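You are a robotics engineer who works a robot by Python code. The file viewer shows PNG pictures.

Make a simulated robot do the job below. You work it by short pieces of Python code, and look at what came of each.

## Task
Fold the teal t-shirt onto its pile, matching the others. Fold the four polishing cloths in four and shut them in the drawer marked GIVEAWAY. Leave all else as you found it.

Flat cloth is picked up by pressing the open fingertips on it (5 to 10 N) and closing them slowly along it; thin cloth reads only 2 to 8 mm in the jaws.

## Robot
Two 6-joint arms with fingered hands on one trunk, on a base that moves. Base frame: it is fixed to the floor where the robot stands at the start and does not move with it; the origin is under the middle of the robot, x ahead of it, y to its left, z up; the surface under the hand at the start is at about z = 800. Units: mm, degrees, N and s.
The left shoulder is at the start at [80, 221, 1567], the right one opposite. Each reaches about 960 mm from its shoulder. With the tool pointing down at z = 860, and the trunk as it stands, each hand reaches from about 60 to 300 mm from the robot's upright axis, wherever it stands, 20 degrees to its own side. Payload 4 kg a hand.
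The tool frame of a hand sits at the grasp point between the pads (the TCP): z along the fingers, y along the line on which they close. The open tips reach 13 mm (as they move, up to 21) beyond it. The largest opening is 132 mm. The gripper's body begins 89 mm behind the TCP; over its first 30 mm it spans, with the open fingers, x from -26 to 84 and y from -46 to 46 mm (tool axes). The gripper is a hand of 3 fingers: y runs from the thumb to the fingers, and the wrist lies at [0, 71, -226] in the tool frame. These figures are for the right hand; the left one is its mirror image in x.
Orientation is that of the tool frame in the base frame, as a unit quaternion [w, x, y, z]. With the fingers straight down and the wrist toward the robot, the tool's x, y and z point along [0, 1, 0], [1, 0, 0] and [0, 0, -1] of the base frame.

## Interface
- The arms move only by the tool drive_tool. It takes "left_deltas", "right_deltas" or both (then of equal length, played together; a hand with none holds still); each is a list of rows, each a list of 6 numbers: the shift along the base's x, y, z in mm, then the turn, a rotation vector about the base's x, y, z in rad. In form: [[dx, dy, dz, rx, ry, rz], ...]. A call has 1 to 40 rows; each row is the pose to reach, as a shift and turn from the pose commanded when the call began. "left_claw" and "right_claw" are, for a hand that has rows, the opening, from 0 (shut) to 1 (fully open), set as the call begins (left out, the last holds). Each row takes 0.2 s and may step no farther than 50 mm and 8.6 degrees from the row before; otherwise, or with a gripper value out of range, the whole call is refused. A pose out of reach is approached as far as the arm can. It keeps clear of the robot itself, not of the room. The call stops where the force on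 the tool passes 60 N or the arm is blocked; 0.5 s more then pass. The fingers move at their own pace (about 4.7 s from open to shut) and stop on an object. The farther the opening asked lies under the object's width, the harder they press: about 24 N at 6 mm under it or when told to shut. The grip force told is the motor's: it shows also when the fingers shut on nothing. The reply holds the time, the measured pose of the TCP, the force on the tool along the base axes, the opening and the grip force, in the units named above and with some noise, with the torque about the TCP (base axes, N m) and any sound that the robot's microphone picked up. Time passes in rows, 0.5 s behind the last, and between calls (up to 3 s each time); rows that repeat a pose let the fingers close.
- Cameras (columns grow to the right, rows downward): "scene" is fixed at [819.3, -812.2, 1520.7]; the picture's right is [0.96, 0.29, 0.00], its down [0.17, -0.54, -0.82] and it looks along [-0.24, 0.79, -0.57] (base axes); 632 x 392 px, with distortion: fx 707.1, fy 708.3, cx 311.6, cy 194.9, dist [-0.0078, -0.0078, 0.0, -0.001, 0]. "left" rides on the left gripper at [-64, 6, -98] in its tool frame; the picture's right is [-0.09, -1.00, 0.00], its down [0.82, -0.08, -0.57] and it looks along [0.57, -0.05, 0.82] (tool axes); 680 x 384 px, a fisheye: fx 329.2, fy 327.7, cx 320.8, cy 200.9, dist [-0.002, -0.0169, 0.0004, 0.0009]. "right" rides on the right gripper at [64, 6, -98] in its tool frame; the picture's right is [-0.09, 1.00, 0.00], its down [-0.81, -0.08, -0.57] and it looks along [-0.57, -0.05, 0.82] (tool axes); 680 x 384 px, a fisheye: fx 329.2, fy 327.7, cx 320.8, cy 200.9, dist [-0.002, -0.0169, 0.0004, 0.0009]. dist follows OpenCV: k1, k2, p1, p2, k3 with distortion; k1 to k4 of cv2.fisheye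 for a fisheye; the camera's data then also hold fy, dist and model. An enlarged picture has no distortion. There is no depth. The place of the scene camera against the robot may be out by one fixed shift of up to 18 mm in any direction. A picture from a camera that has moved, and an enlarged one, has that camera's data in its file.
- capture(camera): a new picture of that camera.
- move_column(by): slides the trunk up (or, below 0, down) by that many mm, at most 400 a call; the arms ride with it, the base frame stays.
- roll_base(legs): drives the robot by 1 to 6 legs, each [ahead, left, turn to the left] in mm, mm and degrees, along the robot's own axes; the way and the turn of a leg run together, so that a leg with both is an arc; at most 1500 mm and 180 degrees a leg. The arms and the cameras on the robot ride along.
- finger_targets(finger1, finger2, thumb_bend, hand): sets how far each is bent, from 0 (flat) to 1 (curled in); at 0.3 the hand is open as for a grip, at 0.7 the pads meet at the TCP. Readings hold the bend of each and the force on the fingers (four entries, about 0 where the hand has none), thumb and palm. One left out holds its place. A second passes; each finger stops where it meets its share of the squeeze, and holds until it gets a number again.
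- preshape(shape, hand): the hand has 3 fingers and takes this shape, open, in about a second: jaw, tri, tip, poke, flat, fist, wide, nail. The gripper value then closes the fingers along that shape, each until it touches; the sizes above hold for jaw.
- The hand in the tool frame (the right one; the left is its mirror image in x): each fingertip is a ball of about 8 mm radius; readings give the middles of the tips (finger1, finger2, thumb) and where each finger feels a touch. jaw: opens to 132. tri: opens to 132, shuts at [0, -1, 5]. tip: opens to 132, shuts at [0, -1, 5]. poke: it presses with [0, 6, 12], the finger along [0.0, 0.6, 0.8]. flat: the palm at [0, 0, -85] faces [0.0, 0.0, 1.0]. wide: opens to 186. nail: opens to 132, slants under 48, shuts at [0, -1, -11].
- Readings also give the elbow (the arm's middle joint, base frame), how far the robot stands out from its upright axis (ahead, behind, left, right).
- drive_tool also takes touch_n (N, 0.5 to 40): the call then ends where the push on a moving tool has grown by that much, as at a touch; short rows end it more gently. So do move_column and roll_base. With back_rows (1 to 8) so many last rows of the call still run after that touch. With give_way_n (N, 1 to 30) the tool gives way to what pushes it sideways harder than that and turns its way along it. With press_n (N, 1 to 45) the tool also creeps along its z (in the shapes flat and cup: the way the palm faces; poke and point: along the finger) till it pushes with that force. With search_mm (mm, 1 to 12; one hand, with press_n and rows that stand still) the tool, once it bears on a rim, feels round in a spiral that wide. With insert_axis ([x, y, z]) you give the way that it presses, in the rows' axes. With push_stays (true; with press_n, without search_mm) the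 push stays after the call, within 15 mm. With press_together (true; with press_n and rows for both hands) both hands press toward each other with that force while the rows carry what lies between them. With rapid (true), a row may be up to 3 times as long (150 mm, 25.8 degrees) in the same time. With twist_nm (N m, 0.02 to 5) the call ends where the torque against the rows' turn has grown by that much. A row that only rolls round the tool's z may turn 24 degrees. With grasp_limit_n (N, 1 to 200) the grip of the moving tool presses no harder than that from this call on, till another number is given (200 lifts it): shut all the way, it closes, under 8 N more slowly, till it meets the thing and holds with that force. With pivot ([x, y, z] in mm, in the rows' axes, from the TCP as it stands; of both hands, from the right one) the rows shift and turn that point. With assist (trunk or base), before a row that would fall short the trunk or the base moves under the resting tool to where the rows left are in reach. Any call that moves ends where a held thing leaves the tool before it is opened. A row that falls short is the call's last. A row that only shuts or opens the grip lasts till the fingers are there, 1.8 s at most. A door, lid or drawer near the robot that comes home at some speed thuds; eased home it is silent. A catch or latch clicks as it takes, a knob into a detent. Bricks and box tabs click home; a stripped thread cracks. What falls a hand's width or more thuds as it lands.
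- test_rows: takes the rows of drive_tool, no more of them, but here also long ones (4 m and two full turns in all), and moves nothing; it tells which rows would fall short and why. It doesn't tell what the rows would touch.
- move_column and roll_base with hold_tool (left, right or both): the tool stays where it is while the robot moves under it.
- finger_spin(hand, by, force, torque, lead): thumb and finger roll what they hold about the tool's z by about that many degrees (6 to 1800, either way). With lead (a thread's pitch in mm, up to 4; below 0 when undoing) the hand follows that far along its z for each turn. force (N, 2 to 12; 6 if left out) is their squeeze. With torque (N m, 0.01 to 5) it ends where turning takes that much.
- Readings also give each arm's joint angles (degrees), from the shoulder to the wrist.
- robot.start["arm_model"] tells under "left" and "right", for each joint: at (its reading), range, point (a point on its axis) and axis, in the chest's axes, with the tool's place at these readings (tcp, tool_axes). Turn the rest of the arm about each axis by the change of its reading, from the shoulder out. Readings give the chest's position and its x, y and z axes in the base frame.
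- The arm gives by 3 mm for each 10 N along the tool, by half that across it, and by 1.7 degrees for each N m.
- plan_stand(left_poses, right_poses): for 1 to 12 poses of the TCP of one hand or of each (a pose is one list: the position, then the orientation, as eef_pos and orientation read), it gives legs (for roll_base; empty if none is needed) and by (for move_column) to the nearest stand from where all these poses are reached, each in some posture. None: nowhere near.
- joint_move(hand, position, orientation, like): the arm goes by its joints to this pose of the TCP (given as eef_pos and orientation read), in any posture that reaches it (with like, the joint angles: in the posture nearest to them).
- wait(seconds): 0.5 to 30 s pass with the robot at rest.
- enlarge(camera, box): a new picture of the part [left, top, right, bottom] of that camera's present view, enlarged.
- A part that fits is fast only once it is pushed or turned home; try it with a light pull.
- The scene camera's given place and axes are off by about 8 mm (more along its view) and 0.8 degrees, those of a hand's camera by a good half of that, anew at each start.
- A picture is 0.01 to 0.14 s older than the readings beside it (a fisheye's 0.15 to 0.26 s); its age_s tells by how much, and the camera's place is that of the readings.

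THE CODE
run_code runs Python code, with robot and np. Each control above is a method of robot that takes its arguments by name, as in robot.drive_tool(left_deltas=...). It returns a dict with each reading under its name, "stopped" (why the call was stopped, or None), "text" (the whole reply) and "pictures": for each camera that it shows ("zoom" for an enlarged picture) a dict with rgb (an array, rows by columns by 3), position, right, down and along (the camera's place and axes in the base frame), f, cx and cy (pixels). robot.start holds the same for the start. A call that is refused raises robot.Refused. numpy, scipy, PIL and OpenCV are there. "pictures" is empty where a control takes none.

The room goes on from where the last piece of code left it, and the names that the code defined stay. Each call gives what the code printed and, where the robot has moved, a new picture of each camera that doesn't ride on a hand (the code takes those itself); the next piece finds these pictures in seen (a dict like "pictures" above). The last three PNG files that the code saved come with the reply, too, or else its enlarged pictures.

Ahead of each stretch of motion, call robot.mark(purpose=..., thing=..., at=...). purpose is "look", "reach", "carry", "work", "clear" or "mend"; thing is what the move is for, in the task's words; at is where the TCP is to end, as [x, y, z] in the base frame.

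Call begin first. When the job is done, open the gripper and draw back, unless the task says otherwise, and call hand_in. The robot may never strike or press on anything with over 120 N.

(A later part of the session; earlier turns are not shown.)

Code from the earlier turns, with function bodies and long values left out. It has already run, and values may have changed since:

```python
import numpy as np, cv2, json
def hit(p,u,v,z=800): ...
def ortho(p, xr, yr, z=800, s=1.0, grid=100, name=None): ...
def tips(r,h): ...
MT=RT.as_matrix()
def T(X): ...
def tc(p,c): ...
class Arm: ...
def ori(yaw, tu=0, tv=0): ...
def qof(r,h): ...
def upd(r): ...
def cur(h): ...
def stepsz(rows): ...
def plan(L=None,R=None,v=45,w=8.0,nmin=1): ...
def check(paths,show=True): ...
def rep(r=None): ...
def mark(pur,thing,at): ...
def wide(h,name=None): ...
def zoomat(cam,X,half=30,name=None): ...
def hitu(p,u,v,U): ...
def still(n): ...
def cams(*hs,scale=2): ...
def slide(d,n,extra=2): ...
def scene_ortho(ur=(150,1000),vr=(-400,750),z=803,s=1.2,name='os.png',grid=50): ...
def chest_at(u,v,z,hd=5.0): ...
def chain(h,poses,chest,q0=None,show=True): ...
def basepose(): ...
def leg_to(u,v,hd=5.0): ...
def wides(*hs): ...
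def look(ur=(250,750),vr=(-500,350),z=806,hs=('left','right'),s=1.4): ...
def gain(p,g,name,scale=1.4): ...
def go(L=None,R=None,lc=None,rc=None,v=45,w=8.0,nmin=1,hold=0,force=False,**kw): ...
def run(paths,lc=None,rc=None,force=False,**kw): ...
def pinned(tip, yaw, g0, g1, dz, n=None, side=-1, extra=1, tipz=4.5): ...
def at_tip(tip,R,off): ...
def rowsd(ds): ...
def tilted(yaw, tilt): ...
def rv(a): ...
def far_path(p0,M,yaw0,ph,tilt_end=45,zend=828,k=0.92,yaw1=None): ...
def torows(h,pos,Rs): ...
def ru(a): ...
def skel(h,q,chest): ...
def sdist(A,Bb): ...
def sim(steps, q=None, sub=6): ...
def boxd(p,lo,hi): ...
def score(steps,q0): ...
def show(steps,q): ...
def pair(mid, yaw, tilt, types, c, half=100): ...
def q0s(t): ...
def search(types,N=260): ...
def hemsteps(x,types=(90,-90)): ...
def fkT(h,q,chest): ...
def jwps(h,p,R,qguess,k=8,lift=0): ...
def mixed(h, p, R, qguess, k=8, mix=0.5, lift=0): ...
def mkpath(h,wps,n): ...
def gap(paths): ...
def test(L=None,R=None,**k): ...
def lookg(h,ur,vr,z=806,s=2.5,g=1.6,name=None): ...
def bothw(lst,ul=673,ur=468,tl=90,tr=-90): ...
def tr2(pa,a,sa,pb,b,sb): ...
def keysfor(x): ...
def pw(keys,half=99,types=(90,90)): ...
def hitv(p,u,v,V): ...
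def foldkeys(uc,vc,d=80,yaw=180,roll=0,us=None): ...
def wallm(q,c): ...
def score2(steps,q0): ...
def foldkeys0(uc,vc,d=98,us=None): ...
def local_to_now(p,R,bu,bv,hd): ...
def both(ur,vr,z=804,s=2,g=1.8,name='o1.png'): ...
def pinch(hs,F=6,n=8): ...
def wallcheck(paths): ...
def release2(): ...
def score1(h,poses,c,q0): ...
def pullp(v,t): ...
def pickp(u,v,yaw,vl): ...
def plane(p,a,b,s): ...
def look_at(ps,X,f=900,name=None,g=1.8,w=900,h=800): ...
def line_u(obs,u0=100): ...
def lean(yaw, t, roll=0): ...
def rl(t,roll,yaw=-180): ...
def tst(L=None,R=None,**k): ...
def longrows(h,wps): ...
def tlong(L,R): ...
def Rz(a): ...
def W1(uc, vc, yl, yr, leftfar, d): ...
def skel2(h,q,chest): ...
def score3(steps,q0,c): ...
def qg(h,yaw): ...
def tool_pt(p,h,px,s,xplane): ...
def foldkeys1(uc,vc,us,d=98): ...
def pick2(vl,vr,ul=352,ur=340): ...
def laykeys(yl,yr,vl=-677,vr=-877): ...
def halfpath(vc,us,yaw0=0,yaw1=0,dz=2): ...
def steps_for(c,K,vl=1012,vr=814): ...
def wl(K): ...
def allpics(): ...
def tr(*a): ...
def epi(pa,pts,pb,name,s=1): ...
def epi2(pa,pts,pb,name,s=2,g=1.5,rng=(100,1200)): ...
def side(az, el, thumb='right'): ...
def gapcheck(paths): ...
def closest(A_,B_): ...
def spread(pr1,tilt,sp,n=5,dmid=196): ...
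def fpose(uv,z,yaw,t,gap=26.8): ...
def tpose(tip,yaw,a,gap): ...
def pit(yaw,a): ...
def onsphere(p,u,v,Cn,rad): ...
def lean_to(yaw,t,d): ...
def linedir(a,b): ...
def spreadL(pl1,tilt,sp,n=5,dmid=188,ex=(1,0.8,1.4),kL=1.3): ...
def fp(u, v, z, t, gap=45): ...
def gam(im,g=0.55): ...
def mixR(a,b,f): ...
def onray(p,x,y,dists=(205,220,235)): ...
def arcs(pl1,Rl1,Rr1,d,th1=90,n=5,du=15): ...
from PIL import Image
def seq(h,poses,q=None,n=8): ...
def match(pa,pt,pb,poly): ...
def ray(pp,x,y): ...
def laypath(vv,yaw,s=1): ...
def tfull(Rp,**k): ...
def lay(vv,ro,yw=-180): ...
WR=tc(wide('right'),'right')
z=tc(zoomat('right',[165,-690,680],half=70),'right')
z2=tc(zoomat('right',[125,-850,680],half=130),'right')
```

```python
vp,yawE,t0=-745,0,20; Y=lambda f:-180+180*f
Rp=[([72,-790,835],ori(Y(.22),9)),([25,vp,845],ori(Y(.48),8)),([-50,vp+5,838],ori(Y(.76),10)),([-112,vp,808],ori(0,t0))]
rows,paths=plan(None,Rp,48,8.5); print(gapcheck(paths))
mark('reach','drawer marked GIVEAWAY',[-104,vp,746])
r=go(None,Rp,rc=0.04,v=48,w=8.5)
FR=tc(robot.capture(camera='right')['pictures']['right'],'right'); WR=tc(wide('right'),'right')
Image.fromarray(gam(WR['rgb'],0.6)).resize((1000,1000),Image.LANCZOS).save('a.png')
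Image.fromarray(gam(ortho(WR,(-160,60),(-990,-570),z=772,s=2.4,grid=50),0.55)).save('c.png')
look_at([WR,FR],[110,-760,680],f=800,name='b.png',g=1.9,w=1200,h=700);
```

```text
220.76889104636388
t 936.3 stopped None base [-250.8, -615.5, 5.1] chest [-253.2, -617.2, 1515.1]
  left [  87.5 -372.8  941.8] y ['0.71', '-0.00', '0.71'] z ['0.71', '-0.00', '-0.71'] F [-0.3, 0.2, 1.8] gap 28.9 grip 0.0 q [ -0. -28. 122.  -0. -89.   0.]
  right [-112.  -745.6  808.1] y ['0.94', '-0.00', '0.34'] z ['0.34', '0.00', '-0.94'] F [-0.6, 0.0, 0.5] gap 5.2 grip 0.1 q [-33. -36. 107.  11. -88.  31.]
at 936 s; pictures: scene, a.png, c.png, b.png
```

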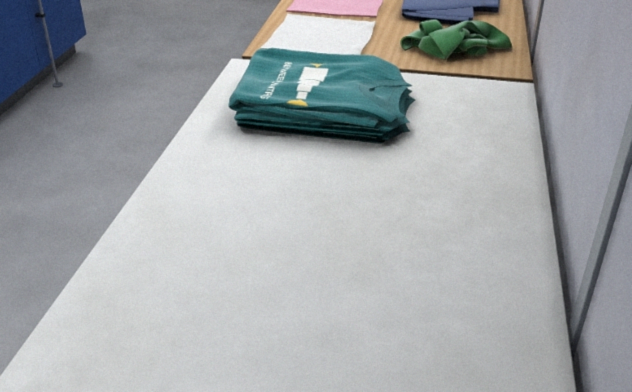

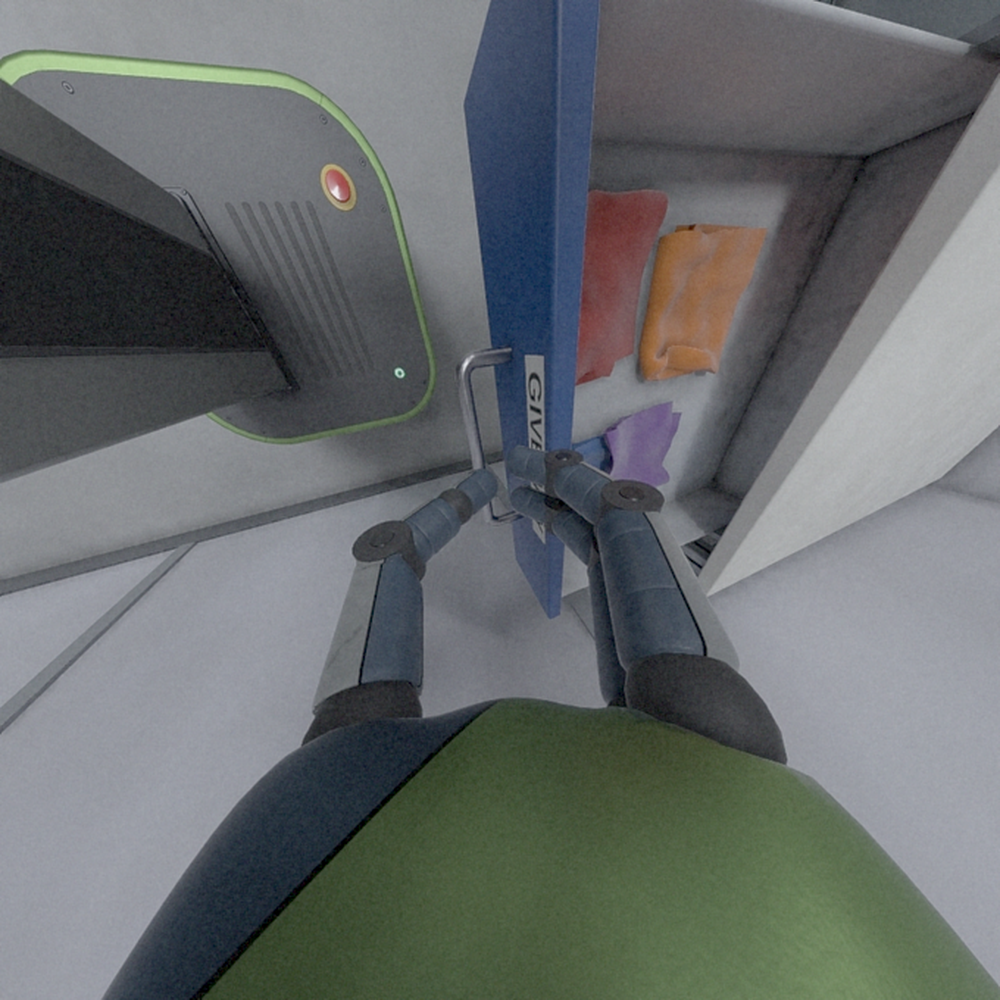

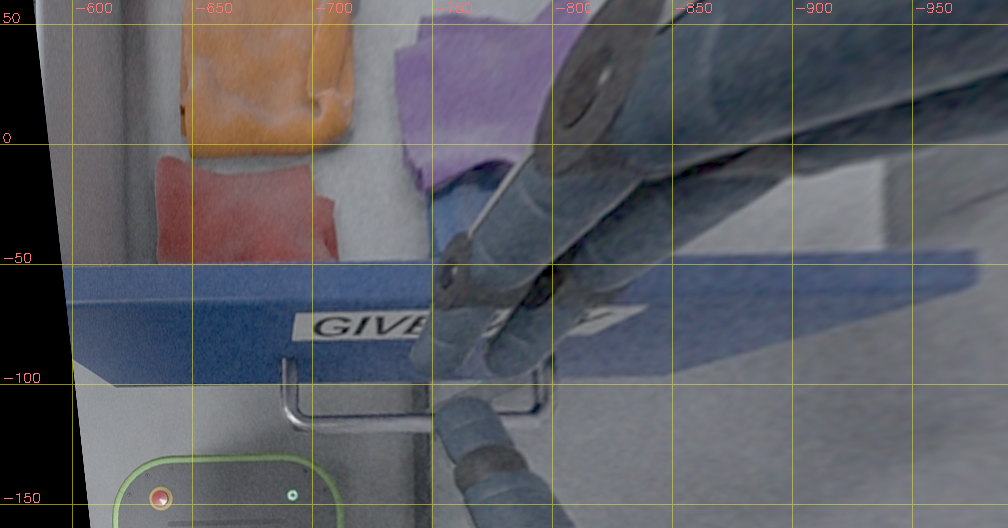

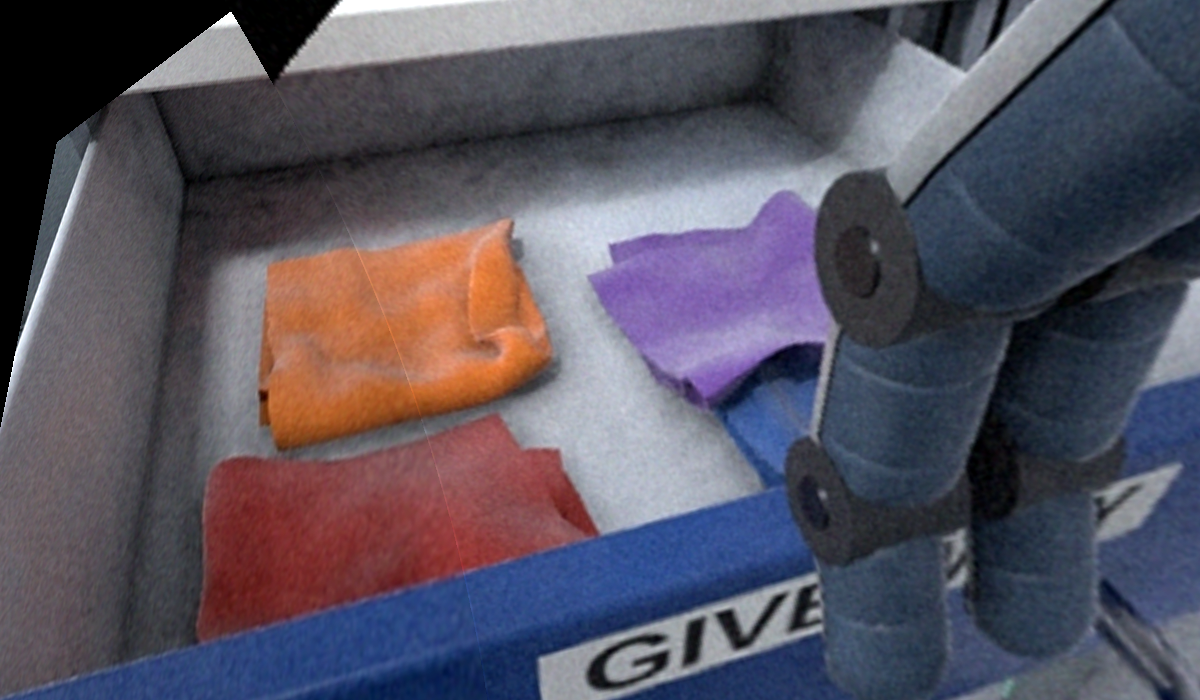

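```python
z=tc(zoomat('right',[120,-830,685],half=45),'right'); Vp=look_at([z],[110,-830,685],f=2400,name='a.png',g=2.0,w=1100,h=800)
z2=tc(zoomat('right',[165,-690,680],half=65),'right'); Vo=look_at([z2],[165,-690,680],f=2400,name='b.png',g=1.8,w=1100,h=800)
```

```text
at 936 s; pictures: a.png, b.png
```

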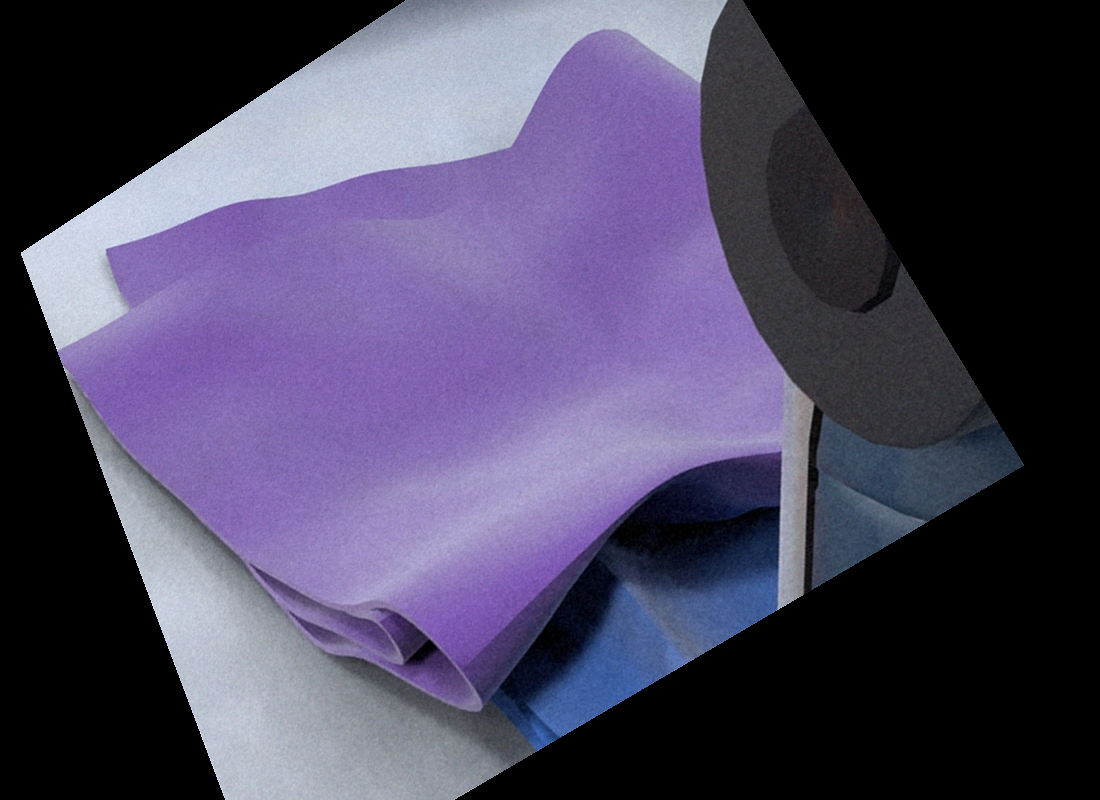

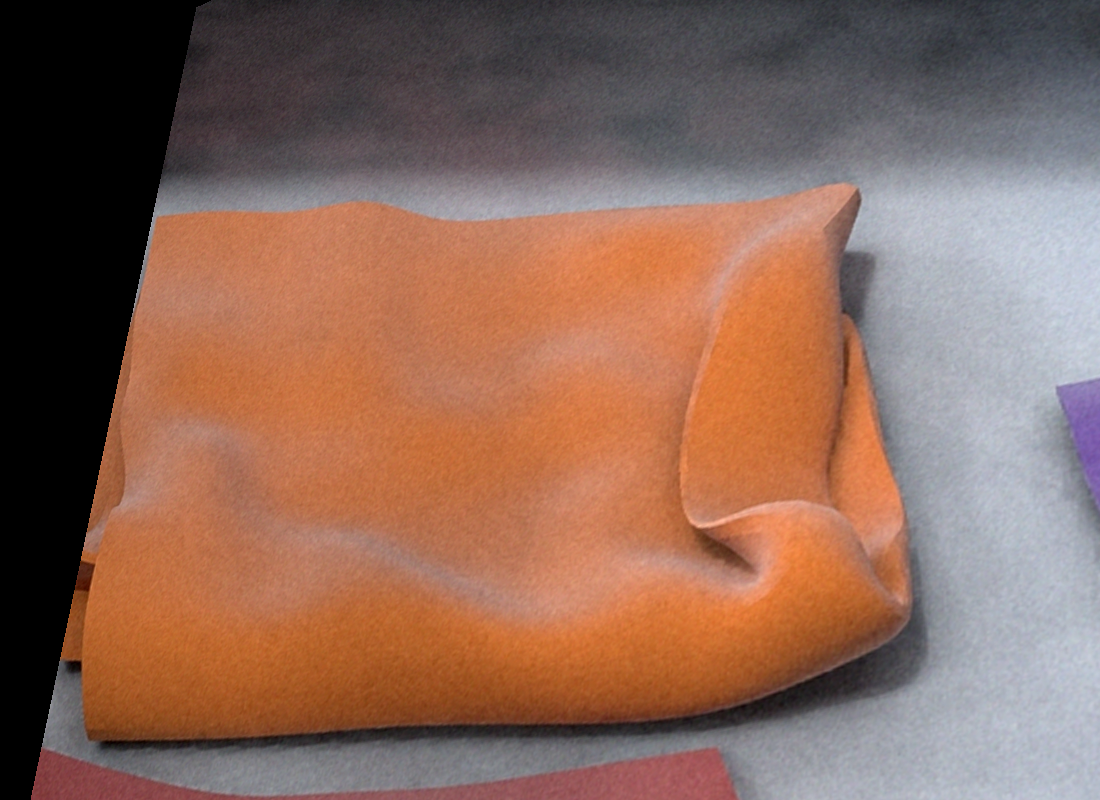

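```python
def atu(p,x,y,u):
    d=ray(p,x,y); o=p['position']; return (o+d*(u-o[0])/d[0]).round()
print('arch',[atu(Vp,x,y,61) for x,y in [(480,708),(560,600),(640,500),(720,455),(778,452)]])
print('tube',[atu(Vp,605,30,u) for u in (185,195)],'corner',hit(Vp,107,249,675).round(),hit(Vp,58,351,678).round())
print('blue',[hit(Vp,x,y,z_).round() for x,y,z_ in [(540,750,674),(590,545,685),(700,680,685)]])
for nm,q,u in [('hem',(700,525),135),('hump',(810,503),128),('farcorner',(850,185),232),('crease',(400,720),104)]: print(nm,atu(Vo,*q,u))
```

```text
arch [array([  61., -791.,  680.]), array([  61., -803.,  694.]), array([  61., -815.,  706.]), array([  61., -827.,  709.]), array([  61., -837.,  705.])]
tube [array([ 185., -885.,  699.]), array([ 195., -891.,  692.])] corner [ 198. -792.  675.] [ 170. -773.  678.]
blue [array([  56., -797.,  674.]), array([  78., -818.,  685.]), array([  47., -816.,  685.])]
hem [ 135. -712.  678.]
hump [ 128. -727.  688.]
farcorner [ 232. -746.  679.]
crease [ 104. -667.  669.]
at 936 s; pictures: none, as the robot has not moved
```

```python
Rp=[([-40,-752,815],ori(0,22)),([70,-800,795],ori(0,24)),([128,-840,735],ori(0,25)),([136,-843,696],ori(0,25))]
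print(tfull(Rp+[([136,-843,684],ori(0,25)),([176,-846,684],ori(0,25))],v=35,w=7)); rows,paths=plan(None,Rp+[([176,-846,684],ori(0,25))],35,7); check(paths)
mark('mend','purple polishing cloth',[174,-846,686])
r=go(None,Rp,v=35,w=7)
FR=tc(robot.capture(camera='right')['pictures']['right'],'right'); WR=tc(wide('right'),'right')
look_at([WR,FR],[125,-843,680],f=500,name='a.png',g=1.9,w=1100,h=800)
print([T(x).round(1) for x in tips(r,'right')])
```

```text
('every row is in reach', np.float64(5.0), np.float64(-66.0), np.float64(28.0))
right n 14 max err 0 min margin 20 q min [-30. -34.  35.  -1. -95.  -4.] max [  5.  15. 107.  10. -66.  28.] end [  5.  15.  35.  -1. -66.  -4.]
t 939.3 stopped None base [-250.8, -615.5, 5.1] chest [-252.0, -616.8, 1515.1]
  left [  88.4 -372.7  941.4] y ['0.71', '-0.00', '0.71'] z ['0.71', '-0.00', '-0.71'] F [-0.5, 0.1, 2.0] gap 28.9 grip 0.0 q [ -0. -28. 122.  -0. -89.   0.]
  right [ 136.  -842.7  695.6] y ['0.91', '0.00', '0.42'] z ['0.42', '-0.00', '-0.91'] F [-0.3, 0.1, 0.7] gap 5.2 grip 0.1 q [  5.   4.  54.  -2. -73.  -4.]
[array([ 147.8, -830.8,  695.8]), array([ 147.5, -855.1,  695.4]), array([ 125.9, -842.7,  686.9])]
at 939 s; pictures: scene, a.png
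```

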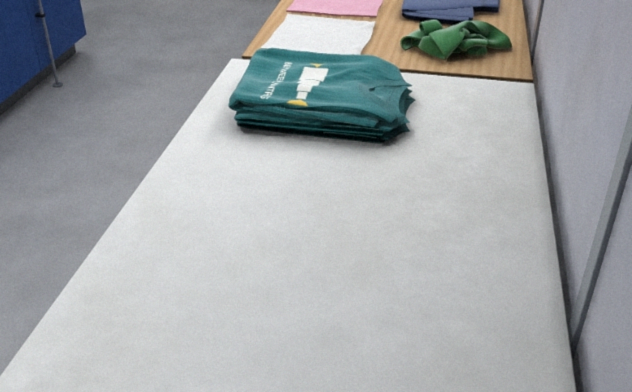

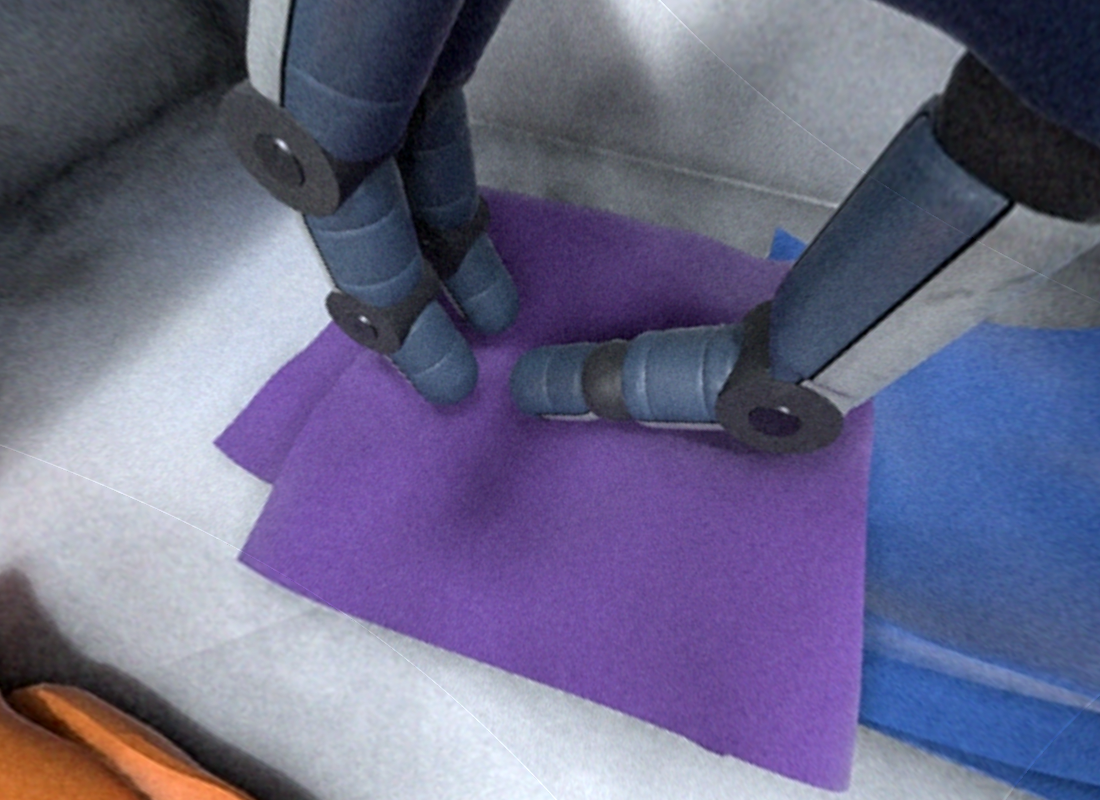

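```python
for k in range(3):
    r=upd(robot.drive_tool(right_deltas=still(3),press_n=3.5)); print(r['right_ft_force'],cur('right')[0])
    if r['right_ft_force'][2]>2.4: break
p,R_=cur('right'); S=(0.1,0.26,0.44,0.62,0.8,0.93,1.0)
r=run({'right':(np.array([p+np.array([39,-2,0])*s for s in S]),np.array([ori(0,25)]*len(S)))},press_n=3.5)
FR=tc(robot.capture(camera='right')['pictures']['right'],'right'); WR=tc(wide('right'),'right')
look_at([WR,FR],[150,-843,680],f=500,name='a.png',g=1.9,w=1100,h=800)
Image.fromarray(gam(ortho(WR,(20,280),(-980,-720),z=678,s=3,grid=50),0.55)).save('c.png')
```

```text
[-0.4, -0.6, 0.2] [ 137.2 -842.7  694.1]
[-0.9, -0.4, 0.6] [ 138.1 -842.8  691.6]
[-0.7, 0.0, 1.6] [ 139.  -842.7  690.1]
t 943.9 stopped None base [-250.8, -615.5, 5.1] chest [-251.6, -616.7, 1515.1]
  left [  88.4 -372.7  941.5] y ['0.71', '-0.00', '0.71'] z ['0.71', '-0.00', '-0.71'] F [-0.2, 0.2, 2.2] gap 28.9 grip 0.0 q [ -0. -28. 122.  -0. -89.   0.]
  right [ 175.5 -844.3  694.7] y ['0.91', '-0.00', '0.42'] z ['0.42', '-0.00', '-0.91'] F [-0.9, -0.2, 0.0] gap 6.5 grip 0.1 q [  5.  11.  45.  -1. -70.  -4.]
at 944 s; pictures: scene, a.png, c.png
```

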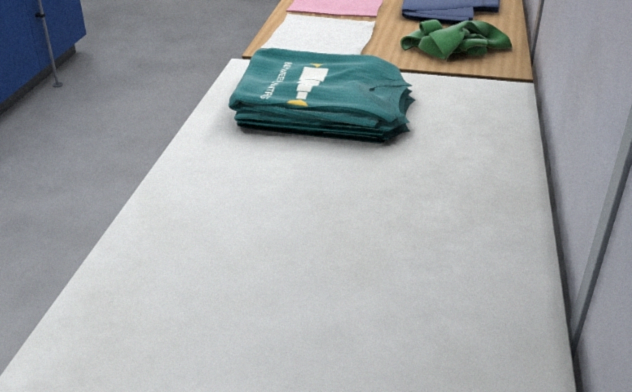

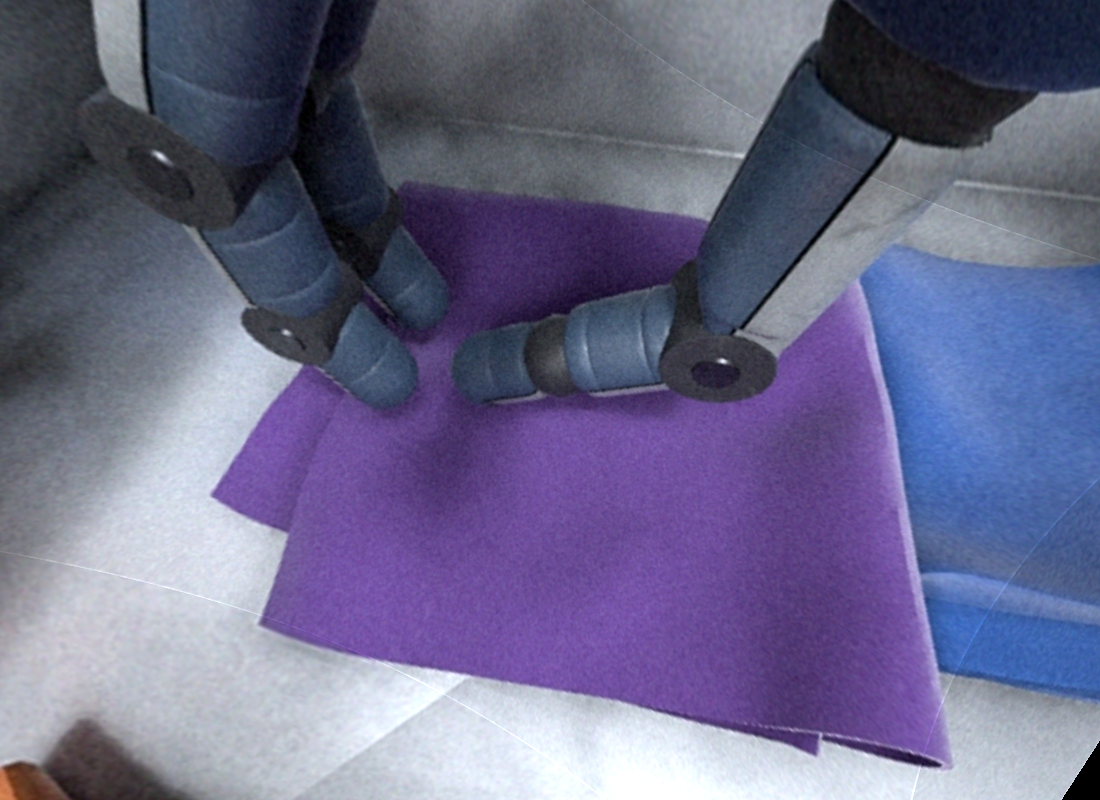

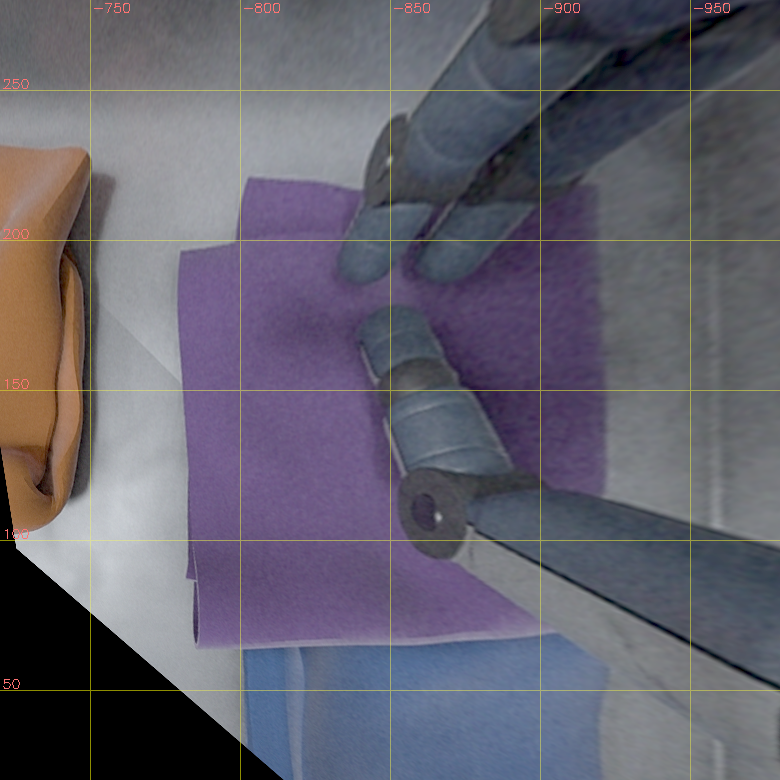

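```python
Rp=[([170,-844,691],ori(0,27),1),([171,-844,688.5],ori(0,28),2.2),([180,-844,688.5],ori(0,29),3.6),([193,-844,689],ori(0,30),5.5)]
print(tfull(Rp,v=10,w=5,nmin=8))
r=go(None,Rp,v=10,w=5,nmin=8)
FR=tc(robot.capture(camera='right')['pictures']['right'],'right'); WR=tc(wide('right'),'right')
look_at([WR,FR],[155,-843,680],f=500,name='a.png',g=1.9,w=1100,h=800)
Image.fromarray(gam(ortho(WR,(20,280),(-980,-720),z=678,s=3,grid=50),0.55)).save('c.png')
```

```text
('every row is in reach', np.float64(5.0), np.float64(-62.0), np.float64(-4.0))
t 946.1 stopped None base [-250.8, -615.5, 5.1] chest [-252.1, -616.6, 1515.1]
  left [  88.3 -372.5  941.4] y ['0.71', '-0.00', '0.71'] z ['0.71', '-0.00', '-0.71'] F [-0.6, -0.3, 1.8] gap 28.9 grip 0.1 q [ -0. -28. 122.  -0. -89.   0.]
  right [ 193.6 -844.4  690.3] y ['0.87', '0.00', '0.50'] z ['0.50', '0.00', '-0.87'] F [-1.3, -0.8, 4.4] gap 6.5 grip 0.1 q [  5.  12.  41.  -1. -63.  -5.]
at 946 s; pictures: scene, a.png, c.png
```

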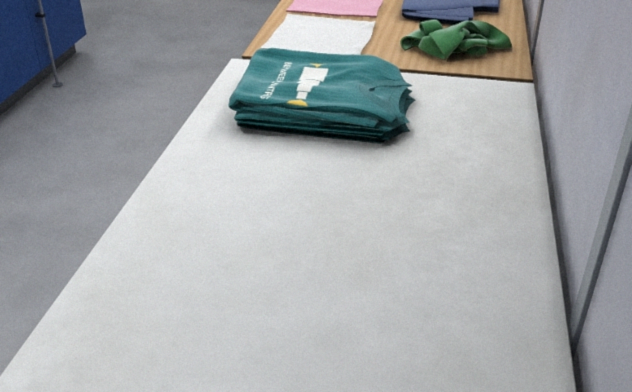

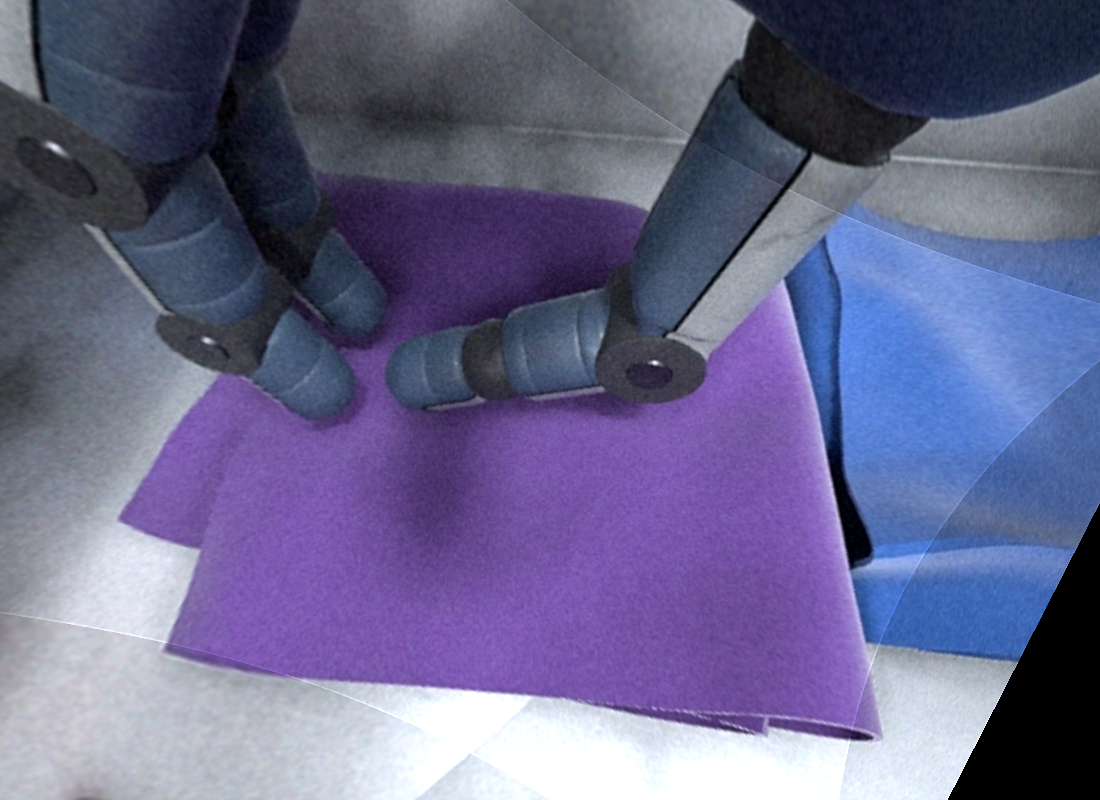

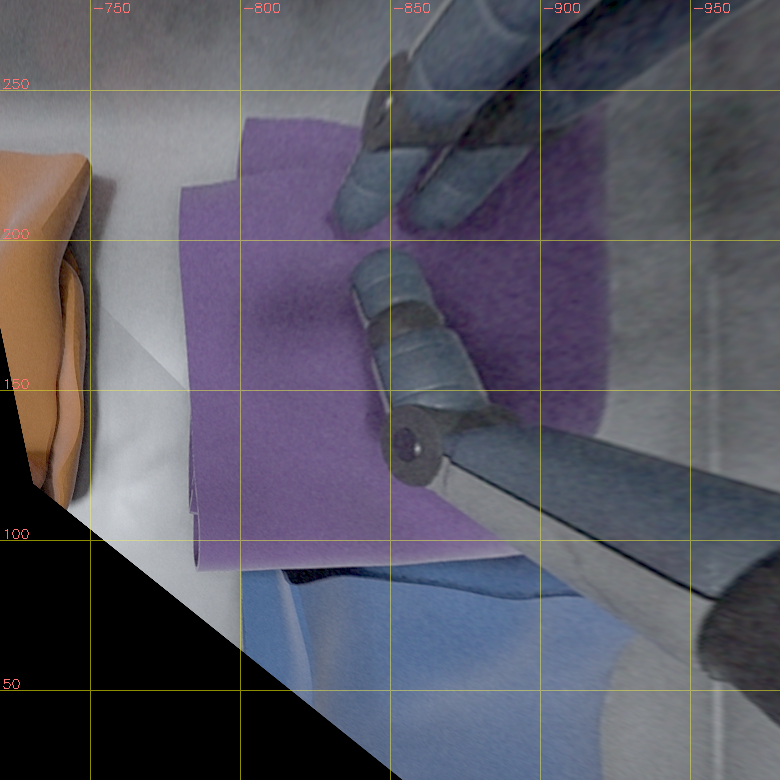

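```python
Rp=[([186,-844,708],ori(0,30)),([150,-838,752],ori(0,28)),([70,-800,802],ori(0,24)),([-40,-752,816],ori(0,22)),([-112,-745,806],ori(0,20))]
mark('reach','drawer marked GIVEAWAY',[-104,-745,746])
r=go(None,Rp,v=38,w=7)
FR=tc(robot.capture(camera='right')['pictures']['right'],'right'); WR=tc(wide('right'),'right')
look_at([WR,FR],[130,-760,680],f=900,name='b.png',g=1.9,w=1200,h=700)
z=tc(zoomat('right',[150,-830,685],half=42),'right'); Vp=look_at([z],[140,-830,685],f=2600,name='a.png',g=2.0,w=1100,h=800)
```

```text
t 949.0 stopped None base [-250.8, -615.5, 5.1] chest [-253.2, -617.2, 1515.1]
  left [  87.5 -372.8  941.9] y ['0.71', '-0.00', '0.71'] z ['0.71', '-0.00', '-0.71'] F [-0.1, -0.1, 1.9] gap 28.9 grip 0.1 q [ -0. -28. 122.  -0. -89.   0.]
  right [-112.8 -744.8  805.3] y ['0.94', '-0.01', '0.35'] z ['0.35', '-0.00', '-0.94'] F [0.2, -0.5, 0.1] gap 5.1 grip 0.1 q [-34. -36. 107.  11. -87.  32.]
at 949 s; pictures: scene, b.png, a.png
```

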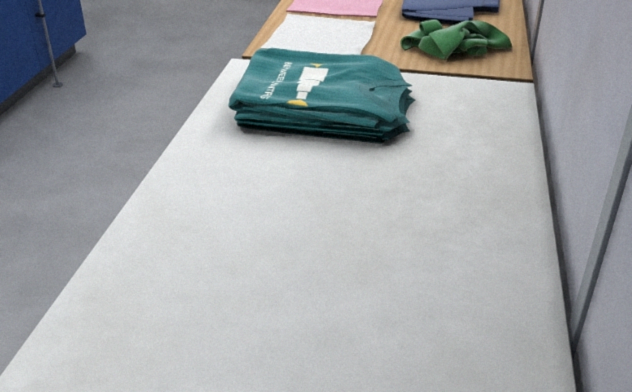

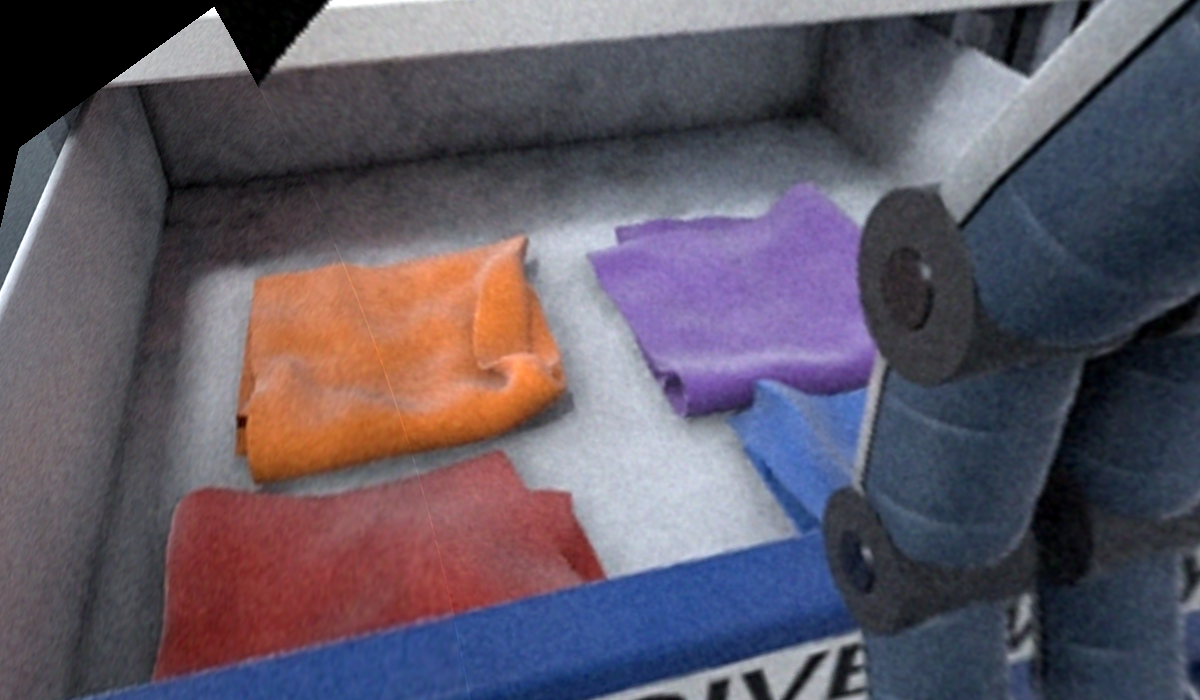

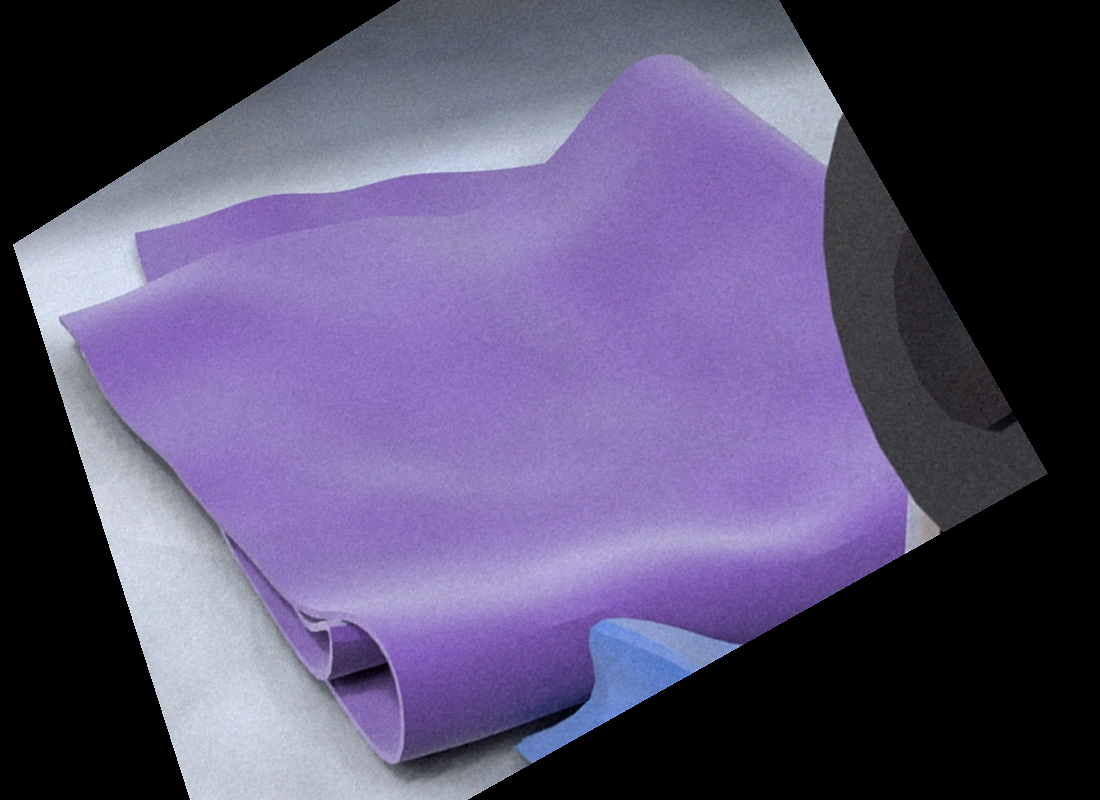

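```python
vp=-750
Rp=[([-110,-747,765],ori(0,21)),([-100,vp,746],ori(0,24)),([-40,vp,745],ori(0,34)),([70,vp,744],ori(0,46)),([178,vp,744],ori(0,52))]
print(tfull(Rp+[([212,vp,744],ori(0,52))],v=20,w=4)); rows,paths=plan(None,Rp,20,4); check(paths); print(wallcheck(paths))
mark('work','drawer marked GIVEAWAY, push shut',[198,vp,744])
r=go(None,Rp,v=20,w=4); print(r['text'][-400:])
FR=tc(robot.capture(camera='right')['pictures']['right'],'right'); WR=tc(wide('right'),'right')
Image.fromarray(gam(WR['rgb'],0.6)).resize((1000,1000),Image.LANCZOS).save('a.png')
```

```text
('every row is in reach', np.float64(-12.0), np.float64(-49.0), np.float64(31.0))
right n 21 max err 0 min margin 28 q min [-33. -35.  66.  -4. -87.  15.] max [-13.  -6. 105.  11. -49.  31.] end [-13.  -6.  66.  -4. -49.  15.]
126
t 953.6 stopped None base [-250.8, -615.5, 5.1] chest [-252.4, -616.7, 1515.1]
  left [  88.1 -372.7  941.6] y ['0.71', '-0.00', '0.71'] z ['0.71', '-0.00', '-0.71'] F [-0.4, -0.2, 1.8] gap 28.9 grip 0.1 q [ -0. -28. 122.  -0. -89.   0.]
  right [ 176.4 -750.2  742.5] y ['0.62', '0.01', '0.78'] z ['0.78', '0.00', '-0.62'] F [-4.7, -1.7, -0.6] gap 5.0 grip 0.1 q [-13.  -6.  67.  -4. -49.  15.]
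-13.1, -6.5, 0.0, 67.2, -3.8, -49.4, 15.2]
right_elbow: [-158.0, -831.0, 1138.0]
right joints allow a turn about the tool's z of: [140.0, -180.0]
trunk travel left (down, up): [-768.0, 72.0]
robot x, y, heading: [-250.8, -615.5, 5.1]
stands out: [500.0, 290.0, 290.0, 310.0]
chest position: [-252.4, -616.7, 1515.1]
chest axes: [[0.996, 0.0898, -0.0007], [-0.0898, 0.996, 0.0], [0.0007, 0.0001, 1.0]]
at 954 s; pictures: scene, a.png
```

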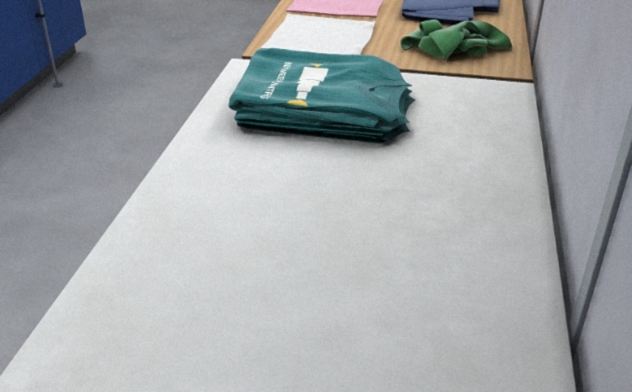

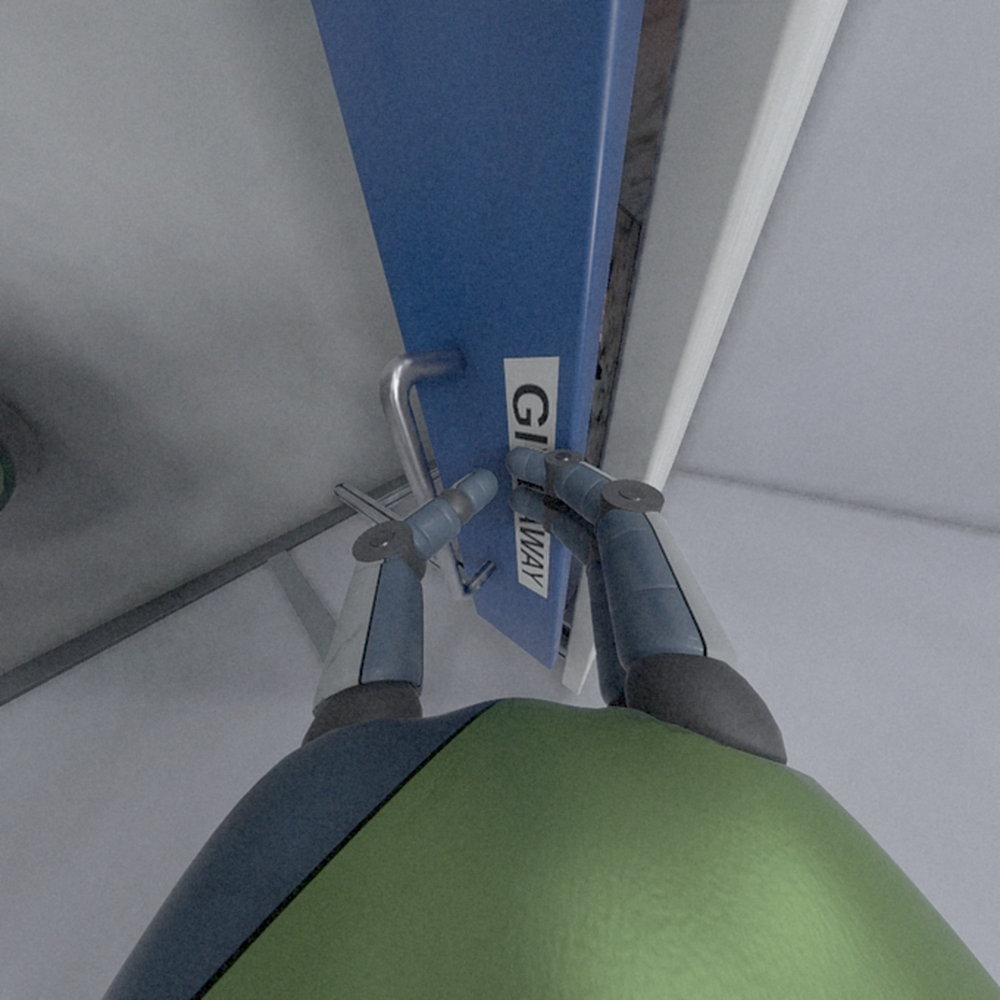

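```python
rows=[[float(a) for a in MT@np.array([4.*(i+1),0,0])]+[0.,0.,0.] for i in range(9)]
r=upd(robot.drive_tool(right_deltas=rows,touch_n=8)); rep(r); print([l for l in r['text'].split('\n') if 'sound' in l.lower() or 'touch' in l.lower() or 'stop' in l.lower()])
FR=tc(robot.capture(camera='right')['pictures']['right'],'right'); WR=tc(wide('right'),'right')
Image.fromarray(gam(WR['rgb'],0.6)).resize((1000,1000),Image.LANCZOS).save('a.png')
print([T(x).round(1) for x in tips(r,'right')])
```

```text
t 956.0 stopped stopped in row 9 (right hand): the force on the tool changed by as much as was asked; the commanded pose now lies on the row's line, as far along as the tool got base [-250.7, -615.5, 5.1] chest [-251.7, -616.8, 1515.1]
  left [  88.6 -372.7  941.5] y ['0.71', '-0.00', '0.71'] z ['0.71', '-0.00', '-0.71'] F [-0.5, 0.2, 1.6] gap 28.9 grip 0.1 q [ -0. -28. 122.  -0. -89.   0.]
  right [ 200.2 -750.6  740.2] y ['0.62', '0.01', '0.79'] z ['0.79', '-0.00', '-0.62'] F [-4.1, -1.3, -3.3] gap 4.3 grip 0.1 q [-12.  -3.  63.  -4. -49.  14.]
heard click
['right_touch: [[11.4, 36.9, -8.7], [-12.0, 37.1, -10.4], -]', "stopped in row 9 (right hand): the force on the tool changed by as much as was asked; the commanded pose now lies on the row's line, as far along as the tool got"]
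[array([ 212.2, -738.7,  745.5]), array([ 210.9, -762.7,  745.4]), array([ 197.4, -750.7,  727.7])]
at 956 s; pictures: scene, a.png
```

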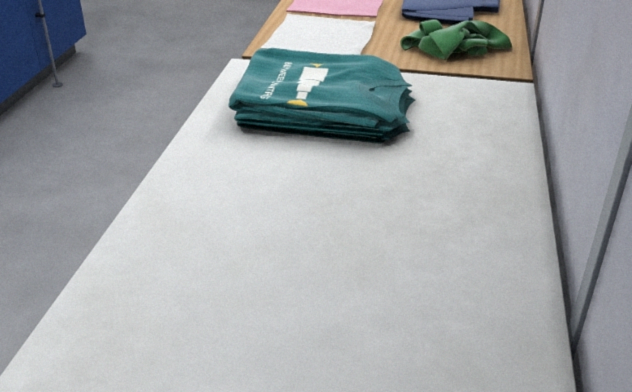

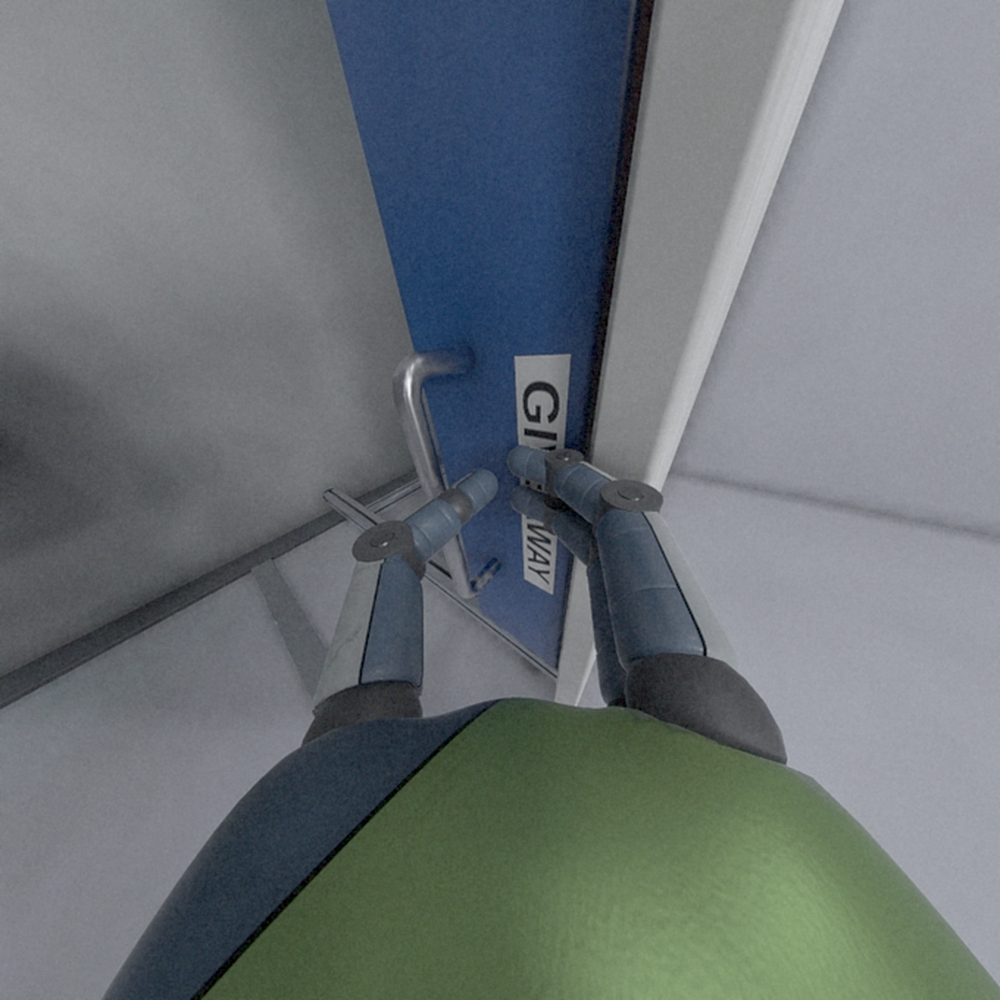

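```python
z1=tc(zoomat('right',[200,-700,715],half=70),'right'); Image.fromarray(gam(z1['rgb'],0.6)).save('b.png')
Rp=[([165,-752,748],ori(0,52)),([105,-770,800],ori(0,49)),([88,-800,900],ori(0,45))]
mark('clear','drawer marked GIVEAWAY',Rp[-1][0])
r=go(None,Rp,rc=0.5,v=28,w=5)
FR=tc(robot.capture(camera='right')['pictures']['right'],'right'); WR=tc(wide('right'),'right')
Image.fromarray(gam(WR['rgb'],0.6)).resize((1000,1000),Image.LANCZOS).save('a.png')
z2=tc(zoomat('right',[200,-700,715],half=45),'right'); Image.fromarray(gam(z2['rgb'],0.6)).save('c.png')
```

```text
t 958.6 stopped None base [-250.8, -615.5, 5.1] chest [-252.9, -616.7, 1515.1]
  left [  87.8 -372.6  941.7] y ['0.71', '-0.00', '0.71'] z ['0.71', '-0.00', '-0.71'] F [0.3, 0.0, 2.3] gap 28.9 grip 0.0 q [ -0. -28. 122.  -0. -89.   0.]
  right [  89.2 -799.3  903.7] y ['0.71', '-0.00', '0.71'] z ['0.71', '-0.00', '-0.71'] F [-1.0, -0.4, -0.1] gap 66.1 grip 0.2 q [ -4. -27. 115.  -0. -83.   4.]
at 959 s; pictures: scene, b.png, a.png, c.png
```

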